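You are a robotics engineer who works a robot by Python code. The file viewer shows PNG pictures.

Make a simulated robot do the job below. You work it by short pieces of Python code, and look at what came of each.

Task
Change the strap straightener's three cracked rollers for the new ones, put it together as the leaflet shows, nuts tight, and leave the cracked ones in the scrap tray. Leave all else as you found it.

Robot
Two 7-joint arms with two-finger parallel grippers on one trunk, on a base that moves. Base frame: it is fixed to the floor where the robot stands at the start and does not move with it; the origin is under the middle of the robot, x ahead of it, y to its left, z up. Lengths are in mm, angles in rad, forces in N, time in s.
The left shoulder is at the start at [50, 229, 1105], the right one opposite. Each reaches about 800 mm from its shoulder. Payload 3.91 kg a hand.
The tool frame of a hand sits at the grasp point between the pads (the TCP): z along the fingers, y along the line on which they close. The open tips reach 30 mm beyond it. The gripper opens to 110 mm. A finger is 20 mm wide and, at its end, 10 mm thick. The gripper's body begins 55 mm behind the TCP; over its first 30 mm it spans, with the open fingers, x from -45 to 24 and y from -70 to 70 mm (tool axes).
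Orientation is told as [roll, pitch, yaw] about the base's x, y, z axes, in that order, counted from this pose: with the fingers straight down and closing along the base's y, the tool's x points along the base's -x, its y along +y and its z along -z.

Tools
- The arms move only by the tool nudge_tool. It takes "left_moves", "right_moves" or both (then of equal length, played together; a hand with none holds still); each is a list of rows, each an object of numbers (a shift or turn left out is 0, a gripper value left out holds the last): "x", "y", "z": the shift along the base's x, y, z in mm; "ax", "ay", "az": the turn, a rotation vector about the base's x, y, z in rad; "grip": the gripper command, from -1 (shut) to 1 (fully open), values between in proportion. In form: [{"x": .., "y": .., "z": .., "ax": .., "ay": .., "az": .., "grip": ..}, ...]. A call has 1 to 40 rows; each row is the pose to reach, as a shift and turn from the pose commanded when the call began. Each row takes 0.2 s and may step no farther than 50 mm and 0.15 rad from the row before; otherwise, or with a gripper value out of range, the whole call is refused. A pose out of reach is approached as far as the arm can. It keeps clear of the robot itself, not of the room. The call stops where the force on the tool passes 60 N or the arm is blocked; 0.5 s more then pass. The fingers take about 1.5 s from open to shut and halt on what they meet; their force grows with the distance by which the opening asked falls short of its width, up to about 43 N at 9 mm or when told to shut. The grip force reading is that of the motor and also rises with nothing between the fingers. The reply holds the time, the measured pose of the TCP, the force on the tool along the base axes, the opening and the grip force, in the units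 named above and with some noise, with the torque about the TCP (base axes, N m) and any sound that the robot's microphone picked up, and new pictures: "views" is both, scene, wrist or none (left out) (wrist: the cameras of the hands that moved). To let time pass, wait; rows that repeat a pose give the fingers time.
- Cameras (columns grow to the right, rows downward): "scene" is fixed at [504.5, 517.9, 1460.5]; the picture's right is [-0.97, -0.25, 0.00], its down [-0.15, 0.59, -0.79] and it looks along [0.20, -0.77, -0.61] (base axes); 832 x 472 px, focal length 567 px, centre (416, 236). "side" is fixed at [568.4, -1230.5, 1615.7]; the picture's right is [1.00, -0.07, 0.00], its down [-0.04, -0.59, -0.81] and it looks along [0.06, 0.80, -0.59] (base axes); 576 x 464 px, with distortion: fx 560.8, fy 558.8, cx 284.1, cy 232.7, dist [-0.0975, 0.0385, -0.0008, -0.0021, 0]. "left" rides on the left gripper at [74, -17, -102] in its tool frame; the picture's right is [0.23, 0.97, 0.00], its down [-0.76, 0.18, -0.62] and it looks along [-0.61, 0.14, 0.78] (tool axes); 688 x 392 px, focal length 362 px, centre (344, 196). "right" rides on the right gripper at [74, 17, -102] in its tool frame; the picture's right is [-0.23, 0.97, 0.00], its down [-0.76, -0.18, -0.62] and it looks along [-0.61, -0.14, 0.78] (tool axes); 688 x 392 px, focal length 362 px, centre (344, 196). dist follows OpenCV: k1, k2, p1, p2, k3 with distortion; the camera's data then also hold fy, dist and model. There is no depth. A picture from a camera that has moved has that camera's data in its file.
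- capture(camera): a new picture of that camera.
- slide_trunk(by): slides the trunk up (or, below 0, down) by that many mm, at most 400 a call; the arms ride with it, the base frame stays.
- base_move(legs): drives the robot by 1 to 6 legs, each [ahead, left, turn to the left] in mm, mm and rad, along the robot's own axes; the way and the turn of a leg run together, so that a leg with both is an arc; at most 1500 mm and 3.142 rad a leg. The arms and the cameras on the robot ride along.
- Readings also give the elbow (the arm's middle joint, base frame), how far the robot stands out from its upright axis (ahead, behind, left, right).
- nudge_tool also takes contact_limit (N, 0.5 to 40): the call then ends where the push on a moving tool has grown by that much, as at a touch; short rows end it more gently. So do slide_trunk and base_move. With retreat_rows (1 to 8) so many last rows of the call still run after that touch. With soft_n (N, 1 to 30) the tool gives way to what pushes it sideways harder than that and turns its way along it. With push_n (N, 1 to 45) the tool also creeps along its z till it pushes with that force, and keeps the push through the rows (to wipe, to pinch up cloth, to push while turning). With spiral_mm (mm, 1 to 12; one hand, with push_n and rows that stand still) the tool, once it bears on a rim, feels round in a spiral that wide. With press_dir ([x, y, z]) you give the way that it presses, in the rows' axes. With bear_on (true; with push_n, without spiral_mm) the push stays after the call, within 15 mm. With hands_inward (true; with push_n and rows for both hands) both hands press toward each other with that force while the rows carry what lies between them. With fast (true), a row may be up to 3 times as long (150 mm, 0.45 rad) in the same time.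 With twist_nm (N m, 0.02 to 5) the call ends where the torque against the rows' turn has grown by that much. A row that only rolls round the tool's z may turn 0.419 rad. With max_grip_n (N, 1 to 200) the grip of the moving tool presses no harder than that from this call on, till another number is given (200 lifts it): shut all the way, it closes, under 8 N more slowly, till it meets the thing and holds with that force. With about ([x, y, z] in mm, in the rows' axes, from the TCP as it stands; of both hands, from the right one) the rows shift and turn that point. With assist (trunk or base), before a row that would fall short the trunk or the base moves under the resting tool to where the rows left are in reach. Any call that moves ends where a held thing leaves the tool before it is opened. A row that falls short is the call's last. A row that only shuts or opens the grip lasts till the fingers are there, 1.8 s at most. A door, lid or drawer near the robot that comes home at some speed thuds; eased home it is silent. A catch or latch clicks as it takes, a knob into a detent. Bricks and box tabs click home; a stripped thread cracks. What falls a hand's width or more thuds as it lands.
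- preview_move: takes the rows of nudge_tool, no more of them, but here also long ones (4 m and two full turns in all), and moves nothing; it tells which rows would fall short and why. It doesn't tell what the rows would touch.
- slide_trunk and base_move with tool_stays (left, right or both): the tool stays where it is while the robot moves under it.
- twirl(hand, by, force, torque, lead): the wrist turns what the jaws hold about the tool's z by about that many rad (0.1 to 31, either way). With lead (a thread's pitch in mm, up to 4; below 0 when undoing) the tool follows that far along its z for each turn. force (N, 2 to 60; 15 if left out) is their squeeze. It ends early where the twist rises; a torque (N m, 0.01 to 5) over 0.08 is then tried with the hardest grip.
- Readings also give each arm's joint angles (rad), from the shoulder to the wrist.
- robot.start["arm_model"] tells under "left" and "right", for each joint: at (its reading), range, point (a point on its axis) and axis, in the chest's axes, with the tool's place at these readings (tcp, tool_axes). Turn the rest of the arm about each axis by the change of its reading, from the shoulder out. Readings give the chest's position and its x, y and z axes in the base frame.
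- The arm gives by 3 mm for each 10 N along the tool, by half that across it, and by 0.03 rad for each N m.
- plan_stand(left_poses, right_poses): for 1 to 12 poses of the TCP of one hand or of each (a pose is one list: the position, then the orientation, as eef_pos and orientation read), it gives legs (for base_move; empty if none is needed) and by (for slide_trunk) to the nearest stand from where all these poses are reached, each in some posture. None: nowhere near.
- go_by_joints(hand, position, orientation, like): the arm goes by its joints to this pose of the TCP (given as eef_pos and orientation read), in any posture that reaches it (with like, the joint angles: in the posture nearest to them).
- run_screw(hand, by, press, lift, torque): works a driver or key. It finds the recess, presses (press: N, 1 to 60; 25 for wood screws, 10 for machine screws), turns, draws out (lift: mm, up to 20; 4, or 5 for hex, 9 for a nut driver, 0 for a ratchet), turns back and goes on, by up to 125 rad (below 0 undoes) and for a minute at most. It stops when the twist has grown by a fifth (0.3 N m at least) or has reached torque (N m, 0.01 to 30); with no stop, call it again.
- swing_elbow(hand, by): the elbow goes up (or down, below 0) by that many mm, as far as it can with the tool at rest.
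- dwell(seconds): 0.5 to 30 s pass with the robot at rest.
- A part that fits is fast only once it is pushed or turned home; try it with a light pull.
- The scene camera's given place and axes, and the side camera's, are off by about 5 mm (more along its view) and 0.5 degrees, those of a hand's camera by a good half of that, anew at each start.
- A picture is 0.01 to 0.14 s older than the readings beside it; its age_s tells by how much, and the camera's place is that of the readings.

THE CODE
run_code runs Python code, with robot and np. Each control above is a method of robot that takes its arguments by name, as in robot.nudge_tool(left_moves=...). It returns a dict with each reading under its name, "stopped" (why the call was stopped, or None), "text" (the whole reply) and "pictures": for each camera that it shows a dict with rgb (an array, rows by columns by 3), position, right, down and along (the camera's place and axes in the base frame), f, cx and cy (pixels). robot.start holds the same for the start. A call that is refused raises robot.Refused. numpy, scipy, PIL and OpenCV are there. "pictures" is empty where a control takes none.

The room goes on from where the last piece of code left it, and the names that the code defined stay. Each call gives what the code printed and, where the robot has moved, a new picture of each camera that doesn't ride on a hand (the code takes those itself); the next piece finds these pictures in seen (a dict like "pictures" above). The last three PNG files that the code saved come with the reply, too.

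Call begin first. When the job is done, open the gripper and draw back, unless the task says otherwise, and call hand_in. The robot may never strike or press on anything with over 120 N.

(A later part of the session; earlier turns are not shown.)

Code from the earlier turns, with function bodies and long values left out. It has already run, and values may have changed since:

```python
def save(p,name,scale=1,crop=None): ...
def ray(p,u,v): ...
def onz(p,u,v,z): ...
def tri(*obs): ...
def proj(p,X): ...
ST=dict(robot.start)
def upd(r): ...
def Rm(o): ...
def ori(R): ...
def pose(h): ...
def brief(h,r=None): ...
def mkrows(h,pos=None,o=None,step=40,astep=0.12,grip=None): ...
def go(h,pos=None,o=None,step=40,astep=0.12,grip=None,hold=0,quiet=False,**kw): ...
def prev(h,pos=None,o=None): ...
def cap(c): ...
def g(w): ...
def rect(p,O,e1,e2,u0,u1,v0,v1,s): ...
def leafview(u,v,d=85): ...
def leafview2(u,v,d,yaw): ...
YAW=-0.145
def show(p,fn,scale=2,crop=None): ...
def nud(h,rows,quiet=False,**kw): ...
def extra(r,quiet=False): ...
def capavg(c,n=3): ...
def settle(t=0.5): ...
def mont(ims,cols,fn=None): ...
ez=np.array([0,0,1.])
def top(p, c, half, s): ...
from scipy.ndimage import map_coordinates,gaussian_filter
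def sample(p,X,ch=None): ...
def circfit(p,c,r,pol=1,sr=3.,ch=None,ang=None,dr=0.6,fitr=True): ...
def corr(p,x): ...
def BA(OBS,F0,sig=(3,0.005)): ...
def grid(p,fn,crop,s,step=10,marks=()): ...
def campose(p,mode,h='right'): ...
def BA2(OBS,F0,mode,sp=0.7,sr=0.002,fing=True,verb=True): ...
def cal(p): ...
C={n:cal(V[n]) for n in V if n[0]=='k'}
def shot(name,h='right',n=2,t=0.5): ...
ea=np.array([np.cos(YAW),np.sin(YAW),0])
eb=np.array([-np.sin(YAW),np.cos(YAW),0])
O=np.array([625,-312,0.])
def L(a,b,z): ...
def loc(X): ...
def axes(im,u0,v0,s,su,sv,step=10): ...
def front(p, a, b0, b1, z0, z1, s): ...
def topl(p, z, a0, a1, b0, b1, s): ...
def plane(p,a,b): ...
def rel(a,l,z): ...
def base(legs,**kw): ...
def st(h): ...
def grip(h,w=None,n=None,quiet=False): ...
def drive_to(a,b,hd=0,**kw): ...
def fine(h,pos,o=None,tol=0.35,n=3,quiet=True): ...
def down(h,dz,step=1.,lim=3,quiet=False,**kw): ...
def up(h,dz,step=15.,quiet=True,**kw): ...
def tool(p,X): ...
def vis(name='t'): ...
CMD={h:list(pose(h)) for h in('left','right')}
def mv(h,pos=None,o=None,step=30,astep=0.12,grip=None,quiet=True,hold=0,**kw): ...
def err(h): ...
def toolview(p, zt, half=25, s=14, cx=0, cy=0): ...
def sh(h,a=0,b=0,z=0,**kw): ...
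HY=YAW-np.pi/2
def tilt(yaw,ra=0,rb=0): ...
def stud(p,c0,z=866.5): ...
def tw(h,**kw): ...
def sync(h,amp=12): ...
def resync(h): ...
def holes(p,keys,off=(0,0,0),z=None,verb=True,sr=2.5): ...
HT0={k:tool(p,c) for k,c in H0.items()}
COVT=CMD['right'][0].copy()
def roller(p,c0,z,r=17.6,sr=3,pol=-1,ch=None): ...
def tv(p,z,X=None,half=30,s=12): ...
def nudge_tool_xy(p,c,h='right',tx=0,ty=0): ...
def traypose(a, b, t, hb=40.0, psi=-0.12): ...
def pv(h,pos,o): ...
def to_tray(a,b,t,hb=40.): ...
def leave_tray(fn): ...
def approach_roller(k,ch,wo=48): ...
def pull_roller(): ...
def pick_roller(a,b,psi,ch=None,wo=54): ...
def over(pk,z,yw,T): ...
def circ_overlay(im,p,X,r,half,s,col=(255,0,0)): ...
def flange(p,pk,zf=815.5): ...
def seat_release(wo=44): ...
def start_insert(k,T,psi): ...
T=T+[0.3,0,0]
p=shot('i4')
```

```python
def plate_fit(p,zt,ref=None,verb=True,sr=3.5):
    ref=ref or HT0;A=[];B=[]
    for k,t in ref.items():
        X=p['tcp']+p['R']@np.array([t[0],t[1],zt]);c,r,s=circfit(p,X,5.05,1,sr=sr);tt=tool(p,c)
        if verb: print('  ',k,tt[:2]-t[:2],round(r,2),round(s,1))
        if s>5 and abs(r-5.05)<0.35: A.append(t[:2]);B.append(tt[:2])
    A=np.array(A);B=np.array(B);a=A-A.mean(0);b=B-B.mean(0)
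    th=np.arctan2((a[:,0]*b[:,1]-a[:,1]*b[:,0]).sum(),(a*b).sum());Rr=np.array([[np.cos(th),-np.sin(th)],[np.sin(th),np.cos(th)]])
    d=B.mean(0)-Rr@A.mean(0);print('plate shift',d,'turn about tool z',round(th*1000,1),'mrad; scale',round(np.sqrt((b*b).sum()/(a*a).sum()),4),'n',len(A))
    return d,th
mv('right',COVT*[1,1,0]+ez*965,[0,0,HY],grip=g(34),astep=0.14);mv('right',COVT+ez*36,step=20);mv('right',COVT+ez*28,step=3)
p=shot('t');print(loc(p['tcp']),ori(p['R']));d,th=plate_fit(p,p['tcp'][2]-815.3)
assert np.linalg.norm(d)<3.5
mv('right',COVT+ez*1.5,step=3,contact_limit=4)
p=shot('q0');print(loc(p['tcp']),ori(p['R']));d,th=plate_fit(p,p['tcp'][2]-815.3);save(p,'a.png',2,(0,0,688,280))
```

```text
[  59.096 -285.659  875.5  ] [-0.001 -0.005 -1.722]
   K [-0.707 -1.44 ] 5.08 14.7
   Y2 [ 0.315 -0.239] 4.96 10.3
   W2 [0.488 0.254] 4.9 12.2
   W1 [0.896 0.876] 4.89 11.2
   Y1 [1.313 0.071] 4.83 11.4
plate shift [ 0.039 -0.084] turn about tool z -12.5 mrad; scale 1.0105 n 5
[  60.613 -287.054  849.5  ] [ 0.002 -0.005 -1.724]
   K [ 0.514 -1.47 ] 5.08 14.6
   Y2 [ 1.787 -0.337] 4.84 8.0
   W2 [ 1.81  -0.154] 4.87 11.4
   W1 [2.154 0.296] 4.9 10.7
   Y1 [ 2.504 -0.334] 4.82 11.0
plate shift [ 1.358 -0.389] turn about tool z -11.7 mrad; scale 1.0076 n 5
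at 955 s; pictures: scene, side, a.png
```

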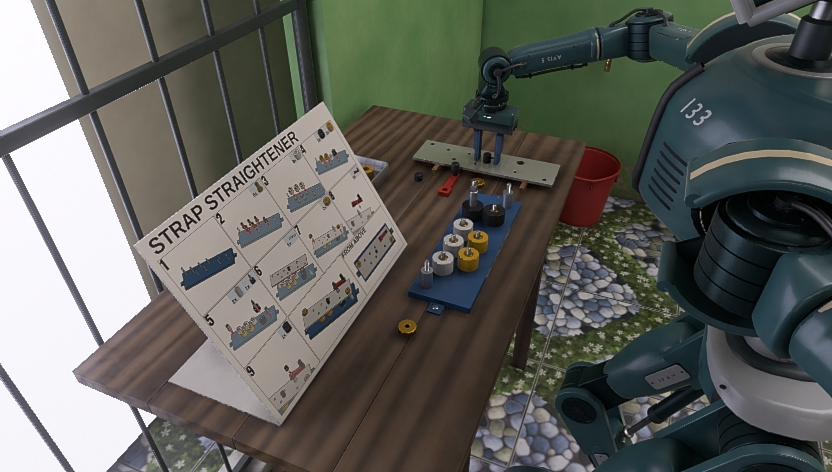

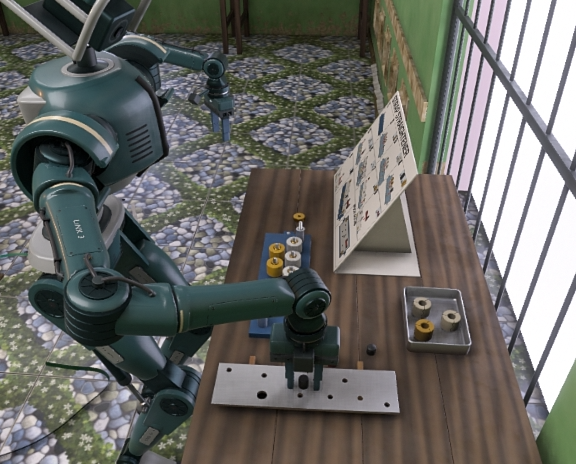

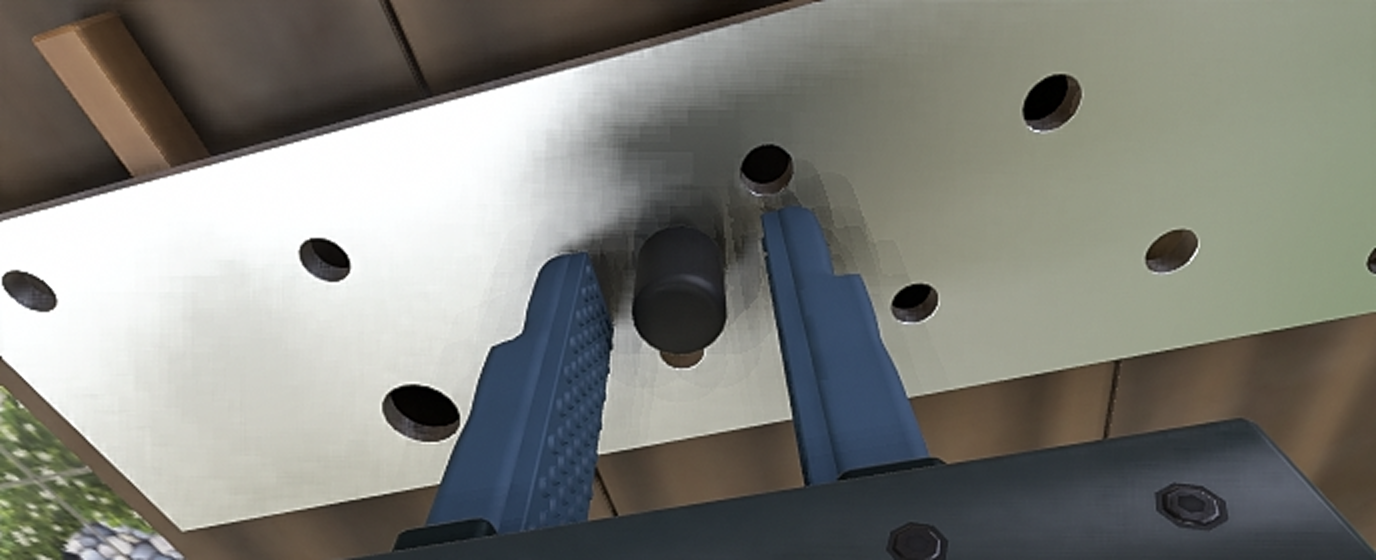

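```python
mv('right',CMD['right'][0]+eb*0.8,[0,0,HY+0.011]);p=shot('t');print(loc(p['tcp']),ori(p['R']));plate_fit(p,p['tcp'][2]-815.3,verb=False)
grip('right',None,200);p=shot('q1');print(loc(p['tcp']),ori(p['R']));plate_fit(p,p['tcp'][2]-815.3,verb=False);zt=p['tcp'][2]-815.3
sh('right',z=12,step=1.5,contact_limit=10);sh('right',z=30,step=5,contact_limit=4)
p=shot('q2');print(loc(p['tcp']),ori(p['R']),ST['right_mean force']);plate_fit(p,zt)
save(mont([C['p7']['rgb'][:260],C['q2']['rgb'][:260]],1),'a.png',2)
```

```text
[  61.036 -286.487  849.1  ] [ 0.    -0.003 -1.707]
plate shift [ 0.438 -0.461] turn about tool z 2.3 mrad; scale 1.0053 n 5
right t 956.6 pos [643.9, -604.4, 849.0] ori [0.0, -0.001, -1.708] F [0.3, -0.8, 0.8] M [-0.02, -0.02, 0.03] w 17.2 gf 42.9 STOP: None
   >> right joints allow a turn about the tool's z of: [4.014, -1.745]
[  60.951 -286.601  849.   ] [-0.    -0.003 -1.707]
plate shift [ 0.511 -0.004] turn about tool z 2.5 mrad; scale 1.0048 n 5
[  61.895 -285.452  891.9  ] [-0.    -0.001 -1.708] [0.1, 0.06, -4.84]
   K [ 0.742 -0.53 ] 5.08 14.1
   Y2 [0.639 0.319] 4.86 7.2
   W2 [ 0.423 -0.187] 4.97 10.0
   W1 [0.002 0.247] 4.85 10.2
   Y1 [0.542 0.092] 4.79 10.5
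plate shift [ 0.567 -0.014] turn about tool z 2.9 mrad; scale 1.0047 n 5
at 961 s; pictures: scene, side, a.png
```

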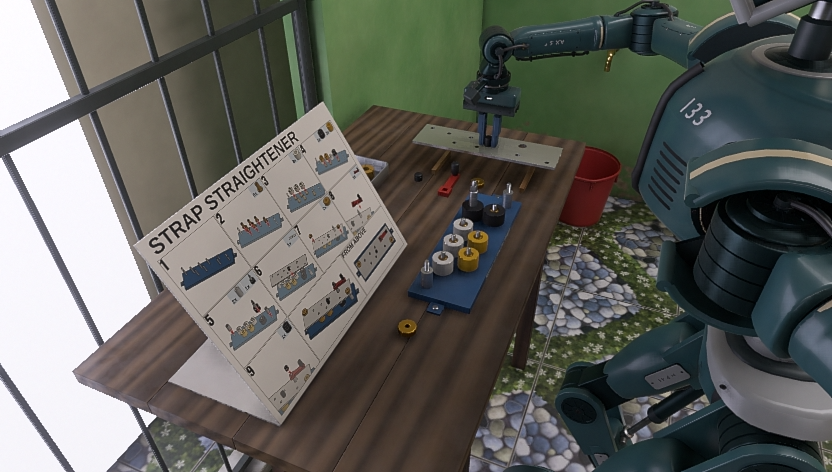

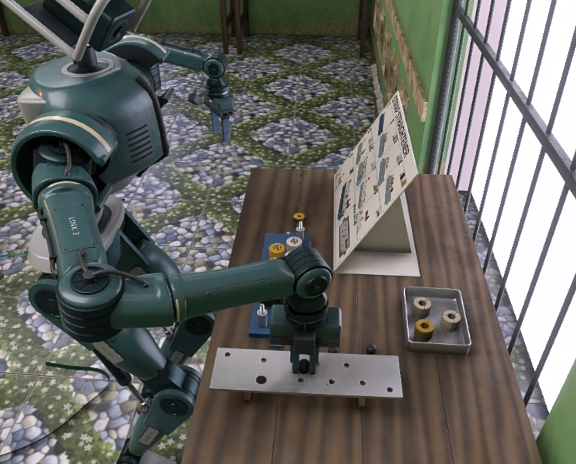

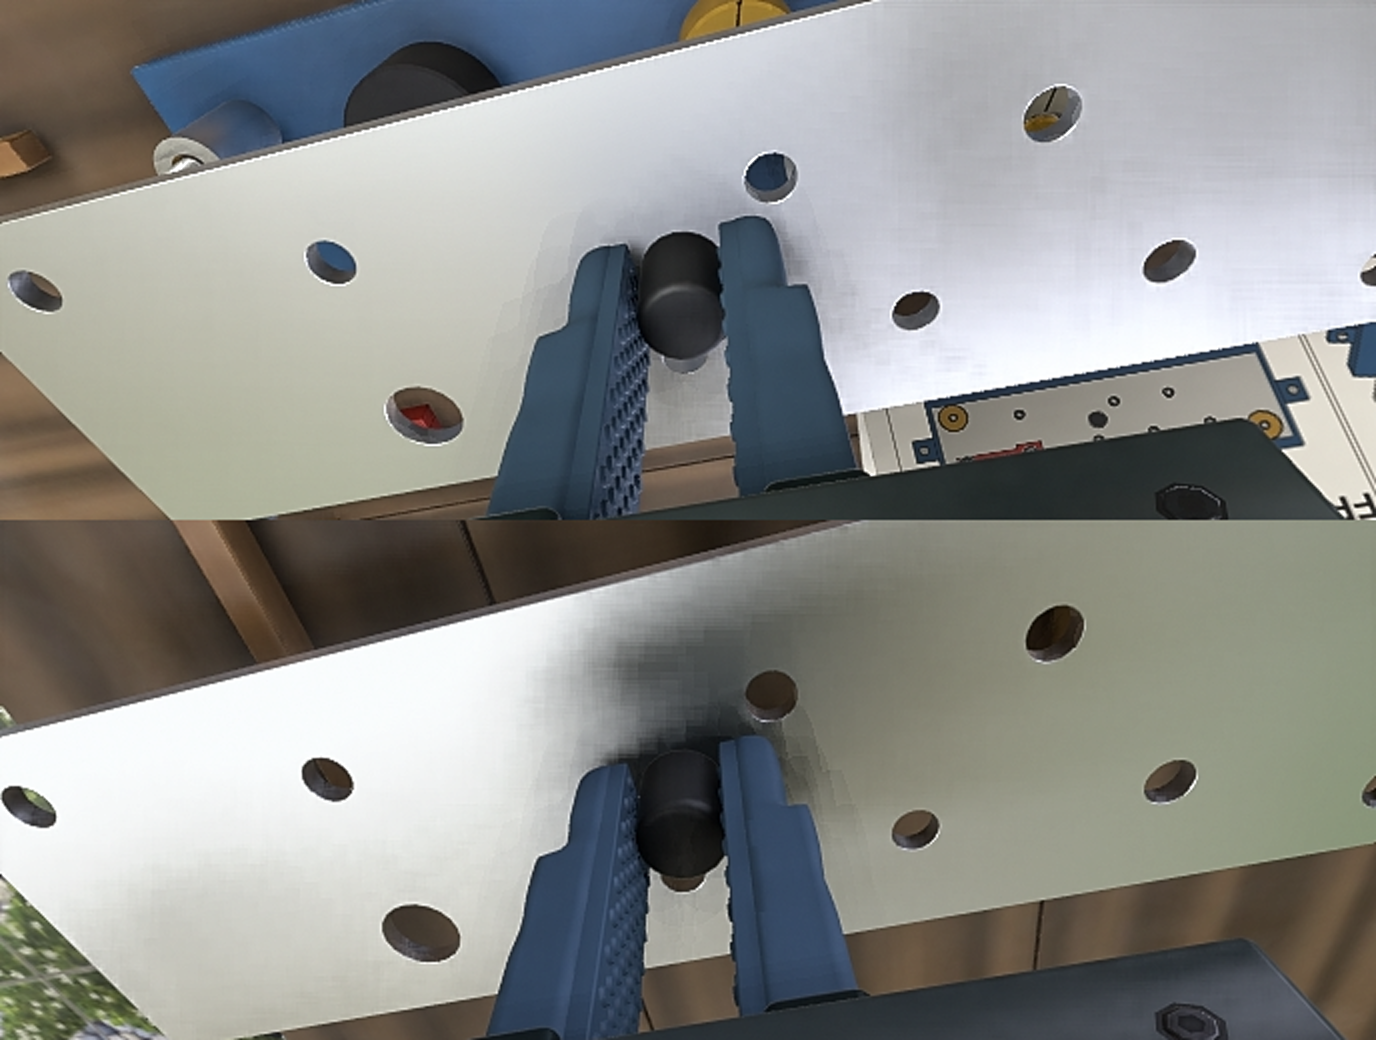

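```python
ZT=zt
sh('right',z=80,step=10)
mv('right',L(45,-170,972),[0,0,YAW+0.002],step=12,astep=0.06)
mv('right',L(1.2,-2.0,972),step=12)
mv('right',L(1.2,-2.0,947),step=3,contact_limit=3)
def edge_a(p,z,a0,bs,ch,sign=0,w=5):
    im=np.asarray(p['rgb'],float)@np.array(ch,float);out=[]
    aa=np.arange(a0-w,a0+w,0.1)
    for b in bs:
        prof=0
        ok=True
        for db in np.arange(-2,2.1,1):
            X=O+aa[:,None]*ea+(b+db)*eb+z*ez;d=X-p['position'];zz=d@p['along'];u=p['cx']+p['f']*(d@p['right'])/zz;v=p['cy']+p['f']*(d@p['down'])/zz
            if v.min()<1 or u.min()<1 or u.max()>686: ok=False
            prof=prof+map_coordinates(im,[v,u],order=1,mode='nearest')
        if not ok: continue
        gr=np.gradient(gaussian_filter(prof,3));gr=gr*sign if sign else np.abs(gr);i=np.argmax(gr);out.append((b,aa[i]))
    out=np.array(out)
    if len(out)<4: return None
    m=np.ones(len(out),bool)
    for it in range(3):
        co=np.polyfit(out[m,0],out[m,1],1);e=out[:,1]-np.polyval(co,out[:,0]);m=np.abs(e)<max(0.25,2*e[m].std())
    return co,out[m,0].min(),out[m,0].max(),e[m].std()
def compare(n,zt):
    p=C[n];zp=p['tcp'][2]-zt
    pl=edge_a(p,zp,-43,np.arange(-130,40,5),[1,0,0],1,3);ba=edge_a(p,815,-58,np.arange(-155,0,5),[-1,0,1],1,6)
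    print(n,'tcp',loc(p['tcp']),'ori',ori(p['R'])*1000)
    for nm,e in(('plate',pl),('base',ba)):
        if e: print('    ',nm,'slope mrad',round(e[0][0]*1000,1),'a at b=-100:',round(np.polyval(e[0],-100),2),'range',e[1],e[2],'sd',round(e[3],2))
shot('q3')
for n in('p3','p4','p5','p6','p7'): compare(n,33.6)
compare('q3',ZT);plate_fit(C['q3'],ZT,verb=False)
save(mont([C['p7']['rgb'][:260],C['q3']['rgb'][:260]],1),'a.png',2)
```

```text
p3 tcp [ -1.183  -1.588 885.6  ] ori [   1.608    1.451 -149.325]
     plate slope mrad -0.3 a at b=-100: -42.67 range -125.0 20.0 sd 0.03
     base slope mrad -0.1 a at b=-100: -54.59 range -140.0 -85.0 sd 0.03
p4 tcp [  0.33   -1.569 893.   ] ori [   1.948    0.921 -149.143]
     plate slope mrad -1.0 a at b=-100: -41.11 range -125.0 15.0 sd 0.03
     base slope mrad -0.9 a at b=-100: -53.83 range -145.0 -95.0 sd 0.02
p5 tcp [ -0.804  -0.724 908.5  ] ori [   0.986    1.981 -149.758]
     plate slope mrad -0.6 a at b=-100: -42.3 range -125.0 20.0 sd 0.03
     base slope mrad -0.9 a at b=-100: -54.35 range -155.0 -105.0 sd 0.28
p6 tcp [ -0.418  -1.981 924.9  ] ori [   1.426   -0.383 -148.631]
     plate slope mrad -1.4 a at b=-100: -41.77 range -125.0 15.0 sd 0.04
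     base slope mrad 4.5 a at b=-100: -53.37 range -155.0 -120.0 sd 0.13
p7 tcp [  0.569  -1.13  944.5  ] ori [  -0.184    1.298 -149.459]
     plate slope mrad -1.1 a at b=-100: -40.87 range -125.0 15.0 sd 0.03
     base slope mrad -8.0 a at b=-100: -53.18 range -155.0 -140.0 sd 0.05
q3 tcp [  0.555  -1.031 949.5  ] ori [   2.788   -2.855 -148.564]
     plate slope mrad 3.9 a at b=-100: -41.8 range -120.0 15.0 sd 0.03
plate shift [0.374 0.046] turn about tool z 3.0 mrad; scale 1.0043 n 5
at 976 s; pictures: scene, side, a.png
```

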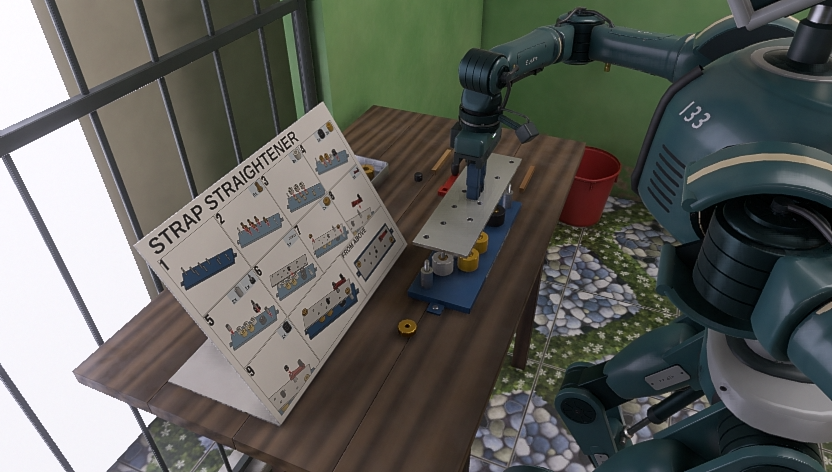

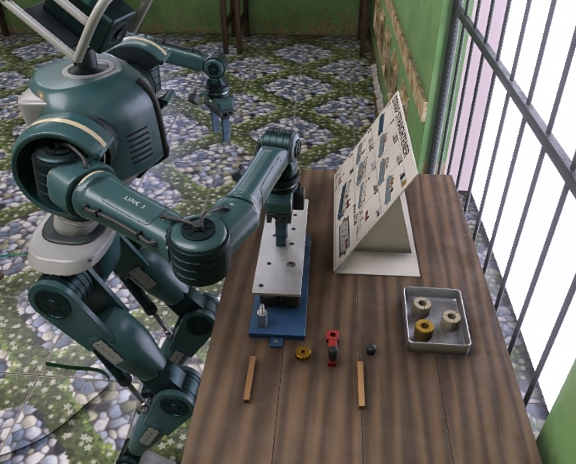

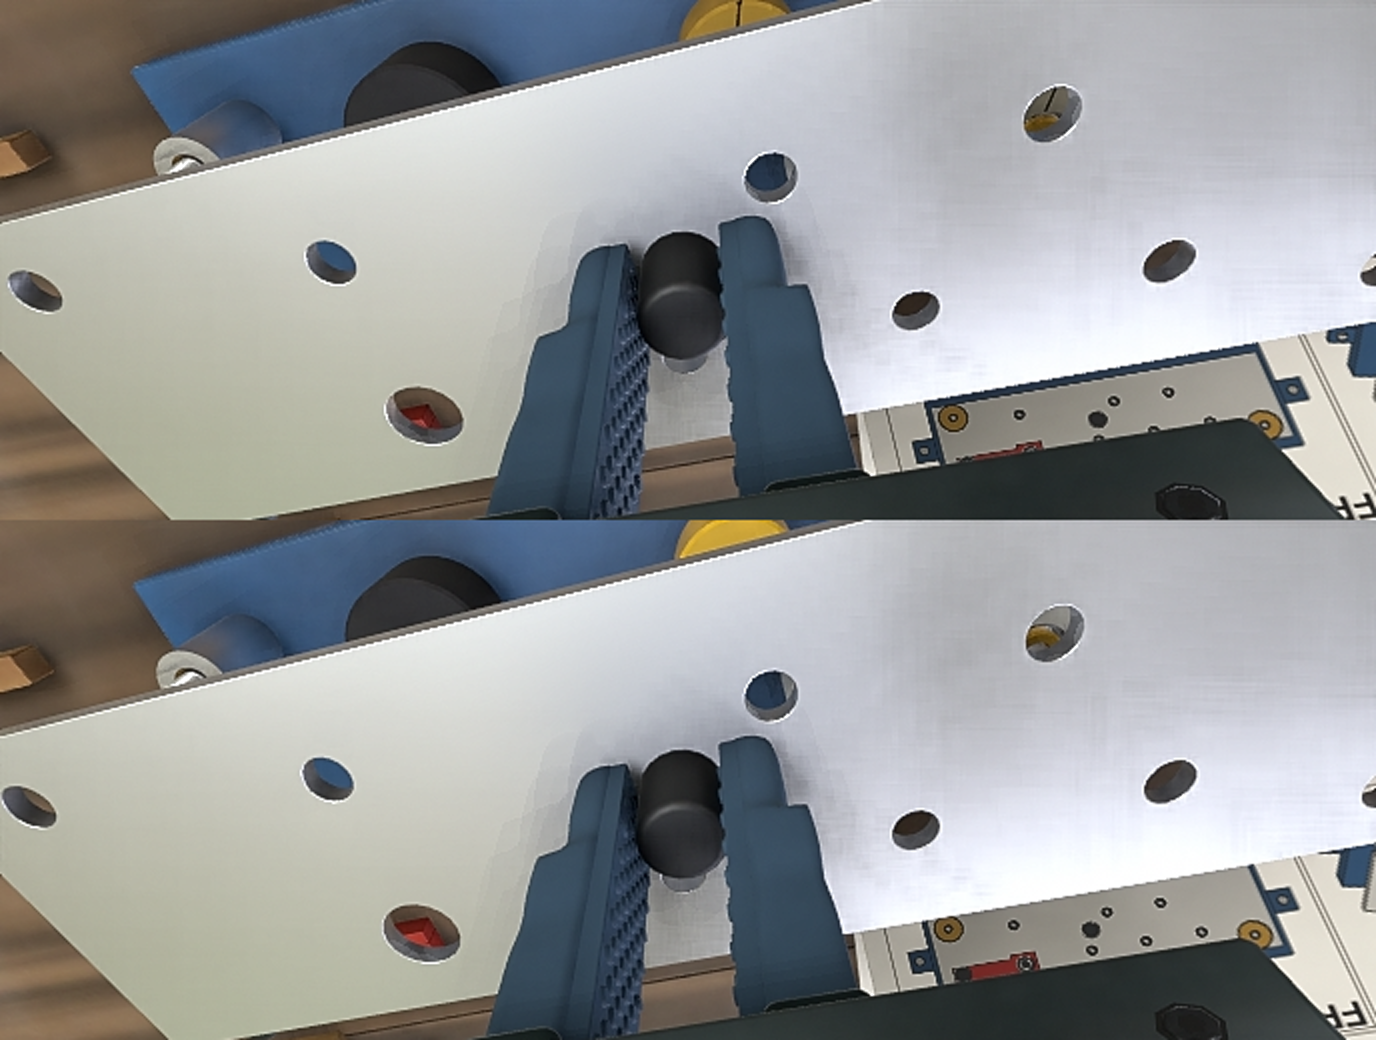

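```python
mv('right',L(1.2,-2.2,927),[0,0,YAW+0.006],step=1.5,contact_limit=3,quiet=False)
shot('q4');compare('q4',ZT);print(ST['right_mean force'])
save(mont([C['p6']['rgb'][:260],C['q4']['rgb'][:260]],1),'a.png',2)
```

```text
right t 978.8 pos [623.5, -312.2, 927.2] ori [0.001, -0.003, -0.138] F [0.3, -0.8, -3.9] M [-0.02, 0.0, 0.0] w 17.2 gf 43.6 STOP: None
   >> right joints allow a turn about the tool's z of: [4.887, -1.047]
q4 tcp [ -1.229  -0.584 927.1  ] ori [   2.252   -3.02  -140.791]
     plate slope mrad -4.2 a at b=-100: -42.78 range -125.0 20.0 sd 0.03
     base slope mrad -1.7 a at b=-100: -54.7 range -155.0 -120.0 sd 0.13
[-0.41, -0.19, -4.77]
at 979 s; pictures: scene, side, a.png
```

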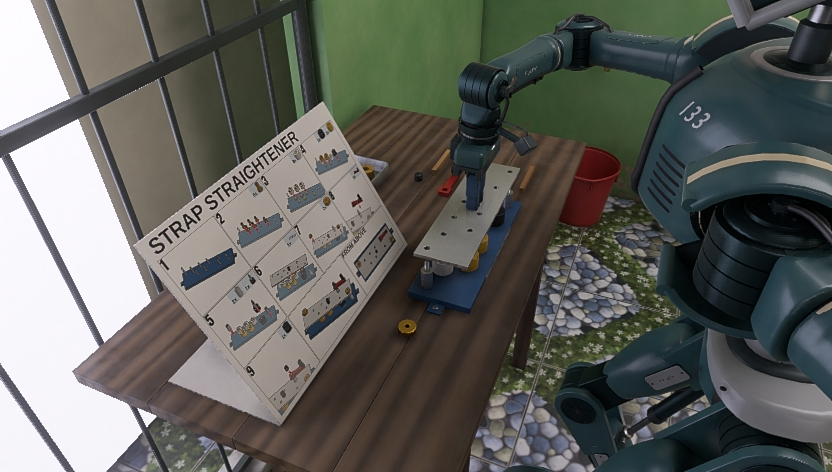

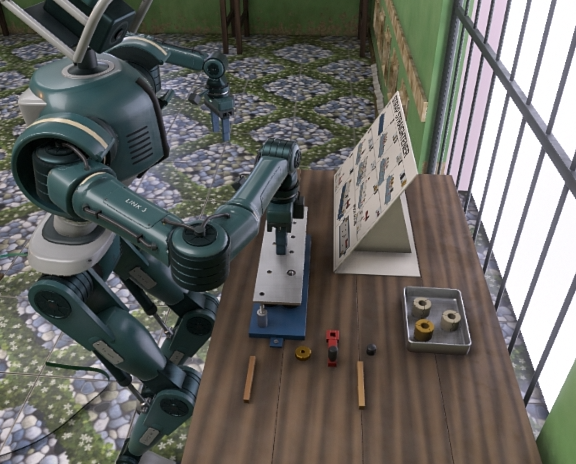

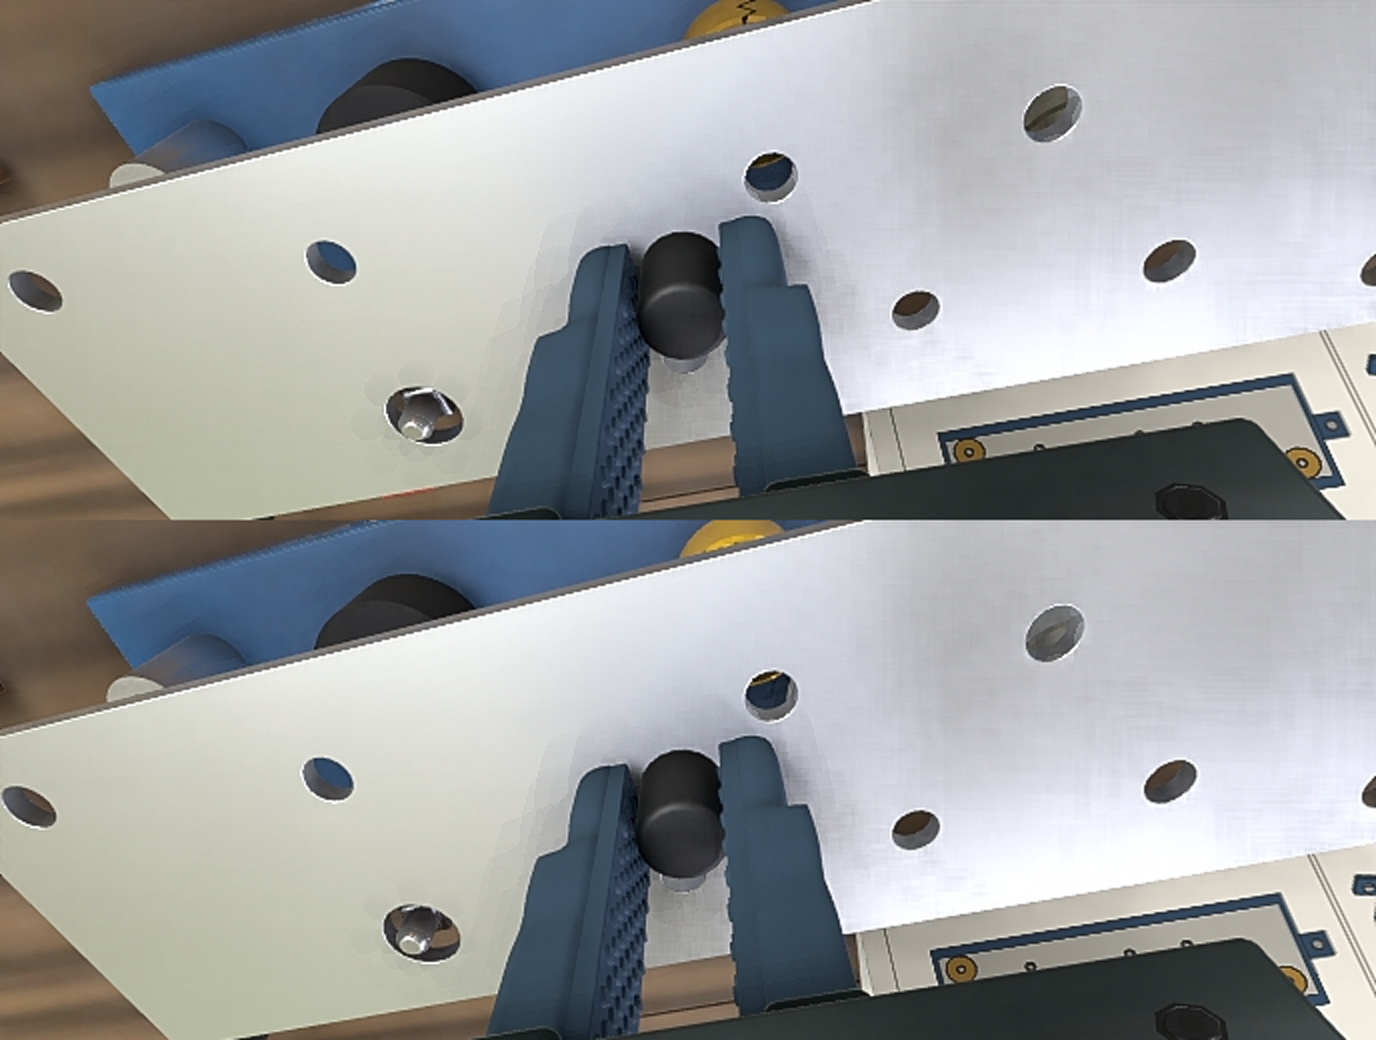

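```python
mv('right',L(1.4,-2.4,908),[0,0,YAW+0.003],step=1,contact_limit=3,quiet=False)
shot('q5');compare('q5',ZT);print(ST['right_mean force'],ST['right_moment'])
save(mont([C['p5']['rgb'][:260],C['q5']['rgb'][:260]],1),'a.png',2)
```

```text
right t 983.8 pos [625.2, -313.3, 908.4] ori [0.001, -0.001, -0.138] F [-0.7, 0.8, -4.3] M [-0.03, 0.04, -0.04] w 17.2 gf 42.9 STOP: None
   >> right joints allow a turn about the tool's z of: [4.887, -1.047]
q5 tcp [  0.499  -1.342 908.2  ] ori [   2.315   -3.457 -140.218]
     plate slope mrad -4.6 a at b=-100: -41.01 range -120.0 15.0 sd 0.03
     base slope mrad -3.0 a at b=-100: -53.57 range -155.0 -115.0 sd 0.28
[-0.01, 0.03, -4.3] [0.0, 0.05, 0.0]
at 984 s; pictures: scene, side, a.png
```

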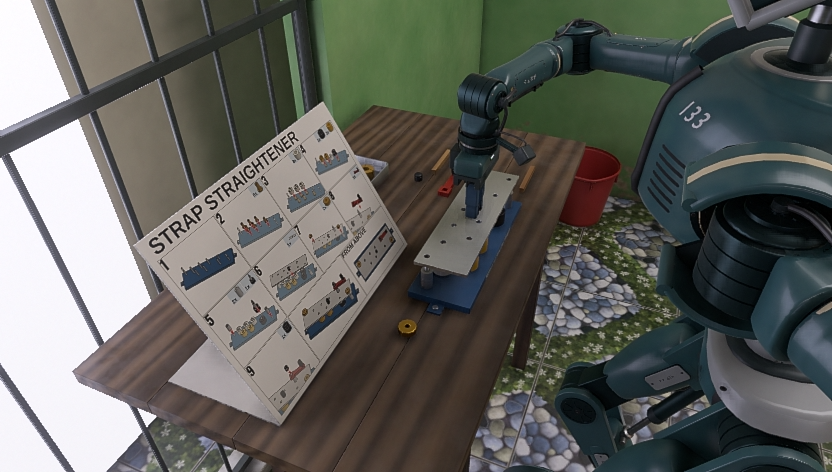

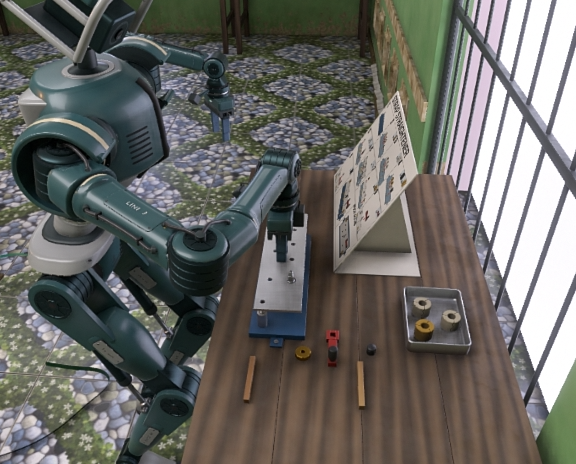

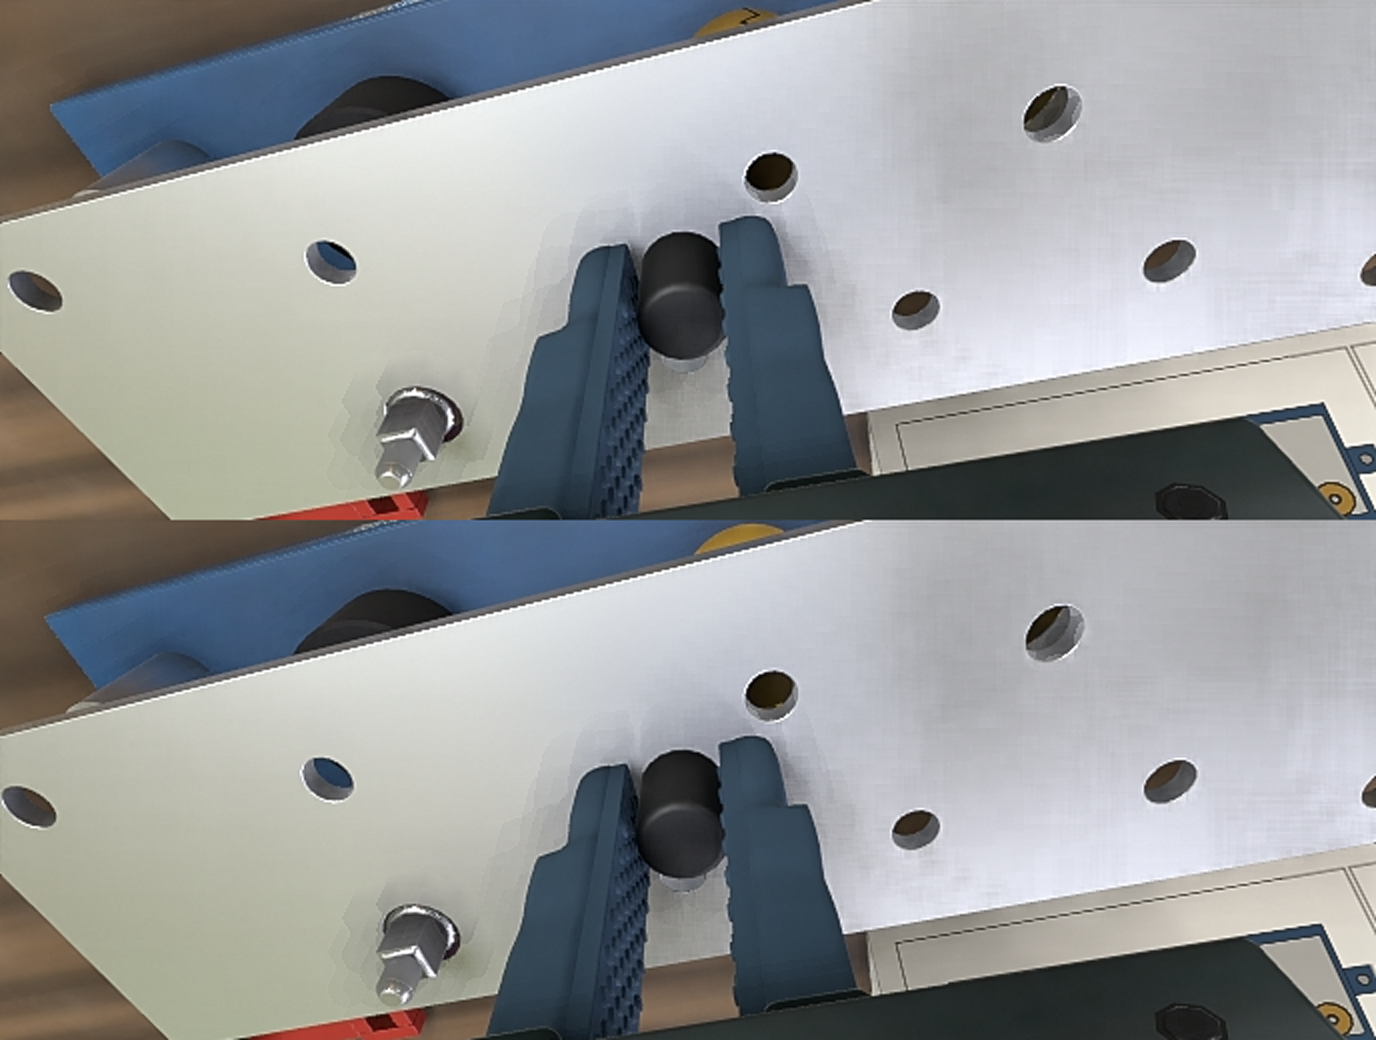

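```python
mv('right',L(1.0,-2.4,882),[0,0,YAW+0.002],step=0.8,contact_limit=3.5,quiet=False)
shot('q6');compare('q6',ZT);print(ST['right_mean force'],ST['right_moment'])
save(mont([C['p3']['rgb'][:260],C['q6']['rgb'][:260]],1),'a.png',2)
```

```text
right t 986.6 pos [624.8, -312.3, 902.8] ori [0.001, -0.001, -0.138] F [-0.2, -0.8, -3.4] M [0.02, 0.01, 0.0] w 17.2 gf 42.8 STOP: stopped in row 9 (right hand): the force on the tool changed by as much as was asked; the commanded pose now lies on the row's line, as far along as the tool got
   >> right joints allow a turn about the tool's z of: [4.887, -1.047] | stopped in row 9 (right hand): the force on the tool changed by as much as was asked; the commanded pose now lies on the row's line, as far along as the tool got
q6 tcp [ -0.056  -0.311 902.9  ] ori [   3.363   -2.319 -140.033]
     plate slope mrad -4.0 a at b=-100: -41.64 range -120.0 15.0 sd 0.03
     base slope mrad -1.6 a at b=-100: -54.03 range -150.0 -105.0 sd 0.33
[0.05, -0.07, -4.84] [-0.02, -0.02, 0.0]
at 987 s; pictures: scene, side, a.png
```

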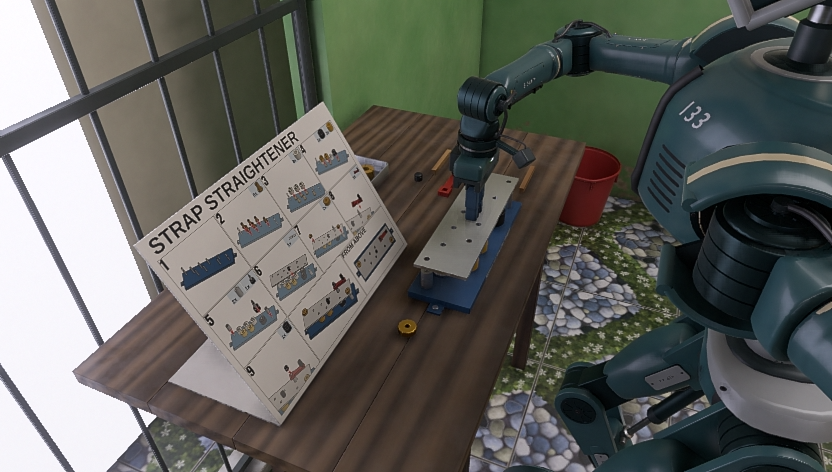

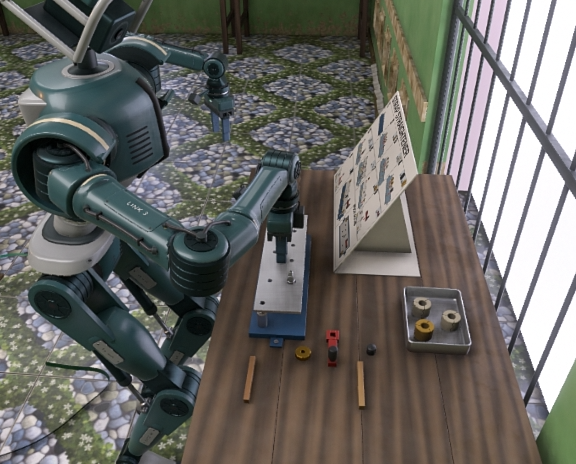

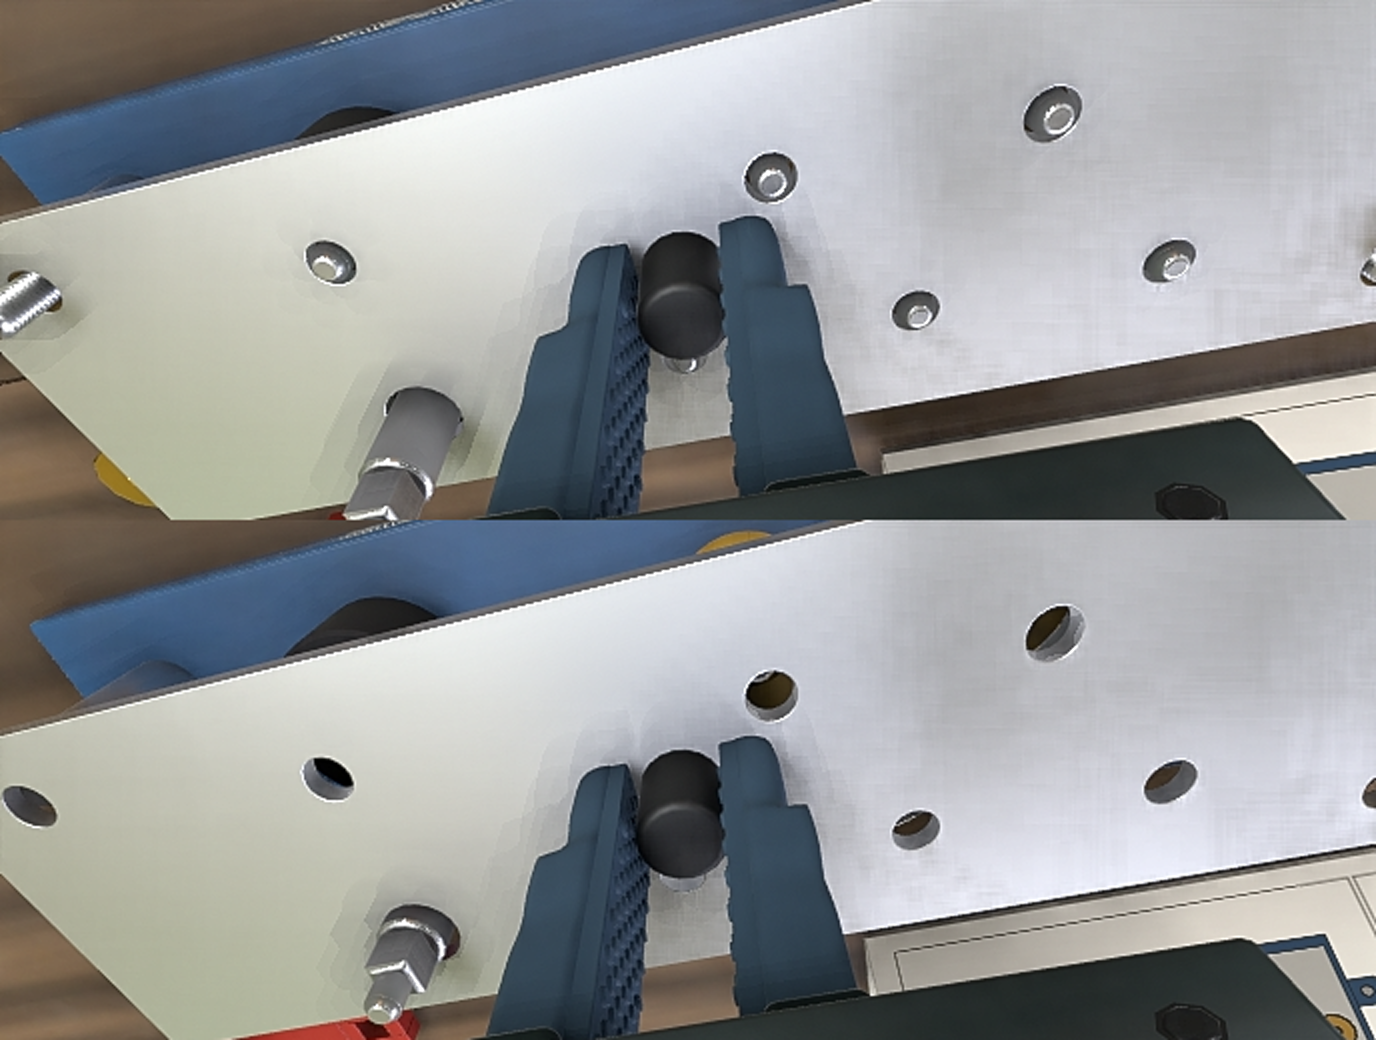

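```python
sh('right',b=-1.1,z=0.8)
settle();print(loc(ST['right_eef_pos']),ST['right_mean force'])
mv('right',CMD['right'][0]*[1,1,0]+ez*881,step=0.8,contact_limit=3.5,quiet=False)
shot('q6');compare('q6',ZT);print(ST['right_mean force'],ST['right_moment'])
save(mont([C['p3']['rgb'][:260],C['q6']['rgb'][:260]],1),'a.png',2)
```

```text
[ -0.63   -1.911 903.8  ] [-0.39, 0.23, -4.28]
right t 991.8 pos [624.0, -314.6, 895.8] ori [0.001, -0.001, -0.138] F [0.2, 0.7, -4.5] M [0.0, 0.01, -0.02] w 17.2 gf 43.2 STOP: stopped in row 16 (right hand): the force on the tool changed by as much as was asked; the commanded pose now lies on the row's line, as far along as the tool got
   >> right joints allow a turn about the tool's z of: [4.887, -1.047] | stopped in row 16 (right hand): the force on the tool changed by as much as was asked; the commanded pose now lies on the row's line, as far along as the tool got
q6 tcp [ -0.614  -2.717 895.8  ] ori [   4.26    -4.262 -140.69 ]
     plate slope mrad -3.2 a at b=-100: -42.24 range -125.0 15.0 sd 0.03
     base slope mrad -1.6 a at b=-100: -54.27 range -150.0 -100.0 sd 0.06
[0.32, 0.7, -4.95] [0.02, 0.05, -0.05]
at 992 s; pictures: scene, side, a.png
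```

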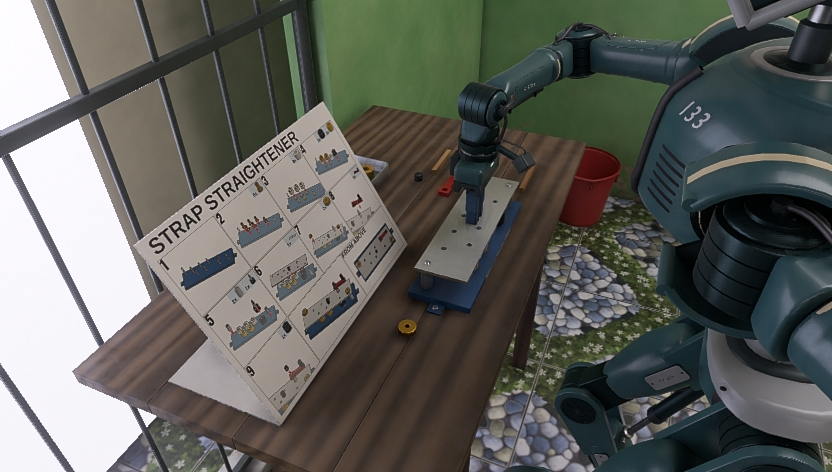

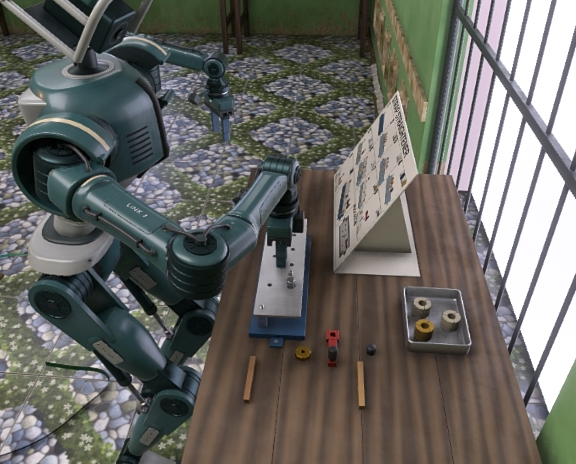

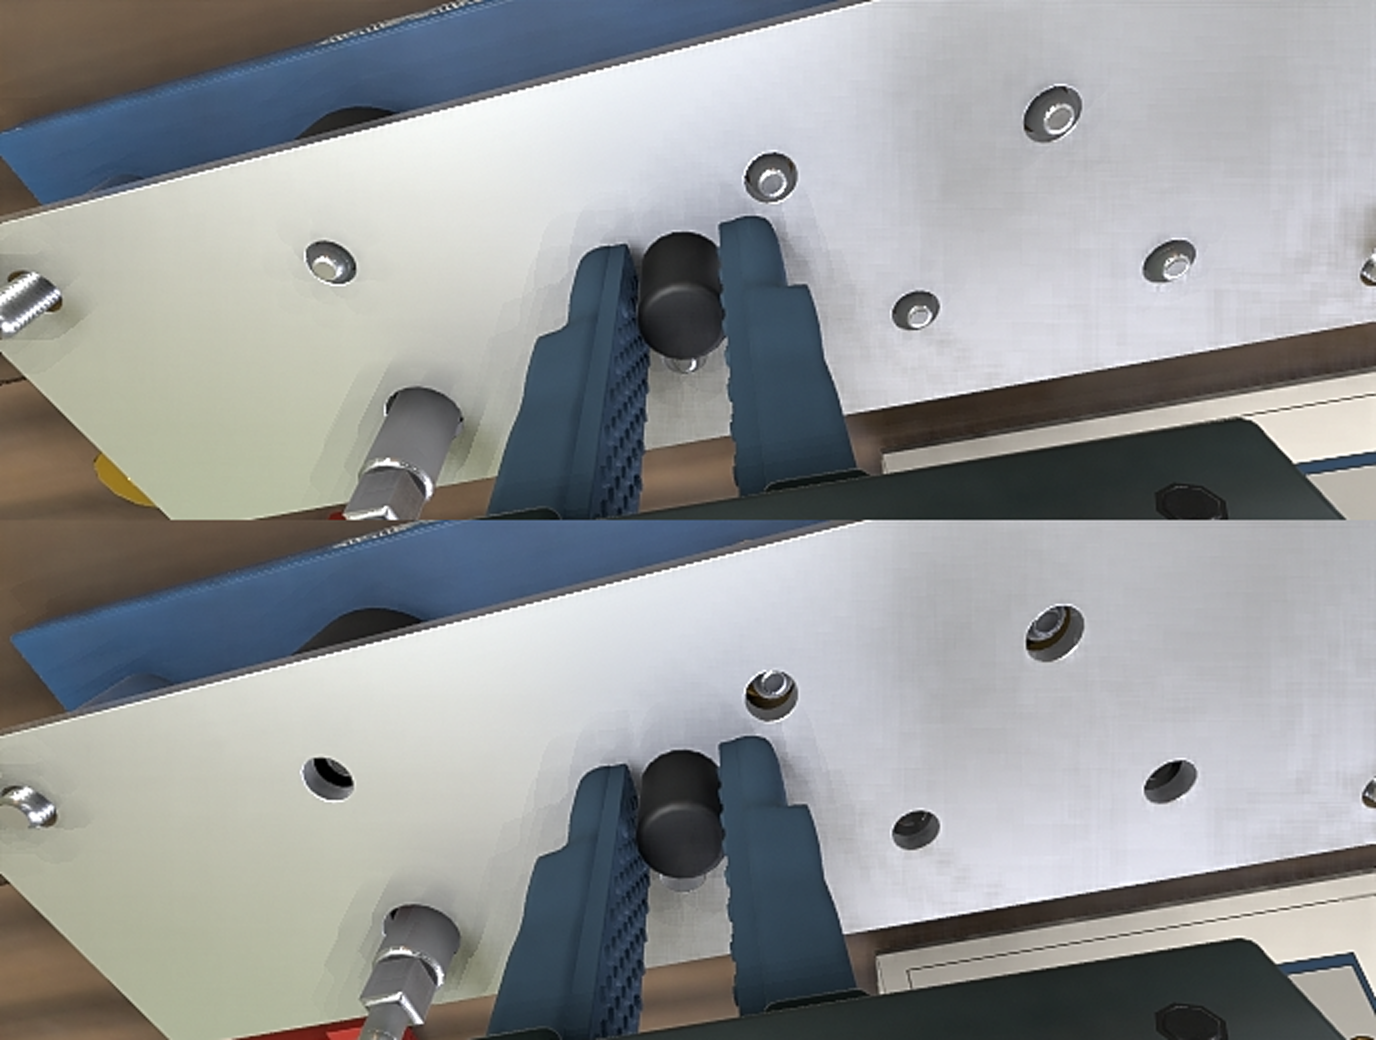

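```python
mv('right',CMD['right'][0]*[1,1,0]+eb*0.6+ez*880,step=0.8,contact_limit=7,quiet=False)
shot('q7');compare('q7',ZT);print(ST['right_mean force'],ST['right_moment'])
save(mont([C['p3']['rgb'][:260],C['q7']['rgb'][:260]],1),'a.png',2)
```

```text
right t 996.0 pos [623.6, -314.7, 885.8] ori [0.0, -0.001, -0.138] F [0.8, 0.4, -2.2] M [-0.12, 0.02, 0.0] w 17.2 gf 42.7 STOP: stopped in row 16 (right hand): the force on the tool changed by as much as was asked; the commanded pose now lies on the row's line, as far along as the tool got
   >> right joints allow a turn about the tool's z of: [4.887, -1.047] | stopped in row 16 (right hand): the force on the tool changed by as much as was asked; the commanded pose now lies on the row's line, as far along as the tool got
q7 tcp [ -0.641  -3.226 885.9  ] ori [  -0.029   -1.327 -141.626]
     plate slope mrad -3.7 a at b=-100: -42.29 range -125.0 15.0 sd 0.03
     base slope mrad 1.1 a at b=-100: -54.53 range -140.0 -95.0 sd 0.05
[0.32, 1.68, -2.65] [-0.14, 0.11, -0.01]
at 997 s; pictures: scene, side, a.png
```

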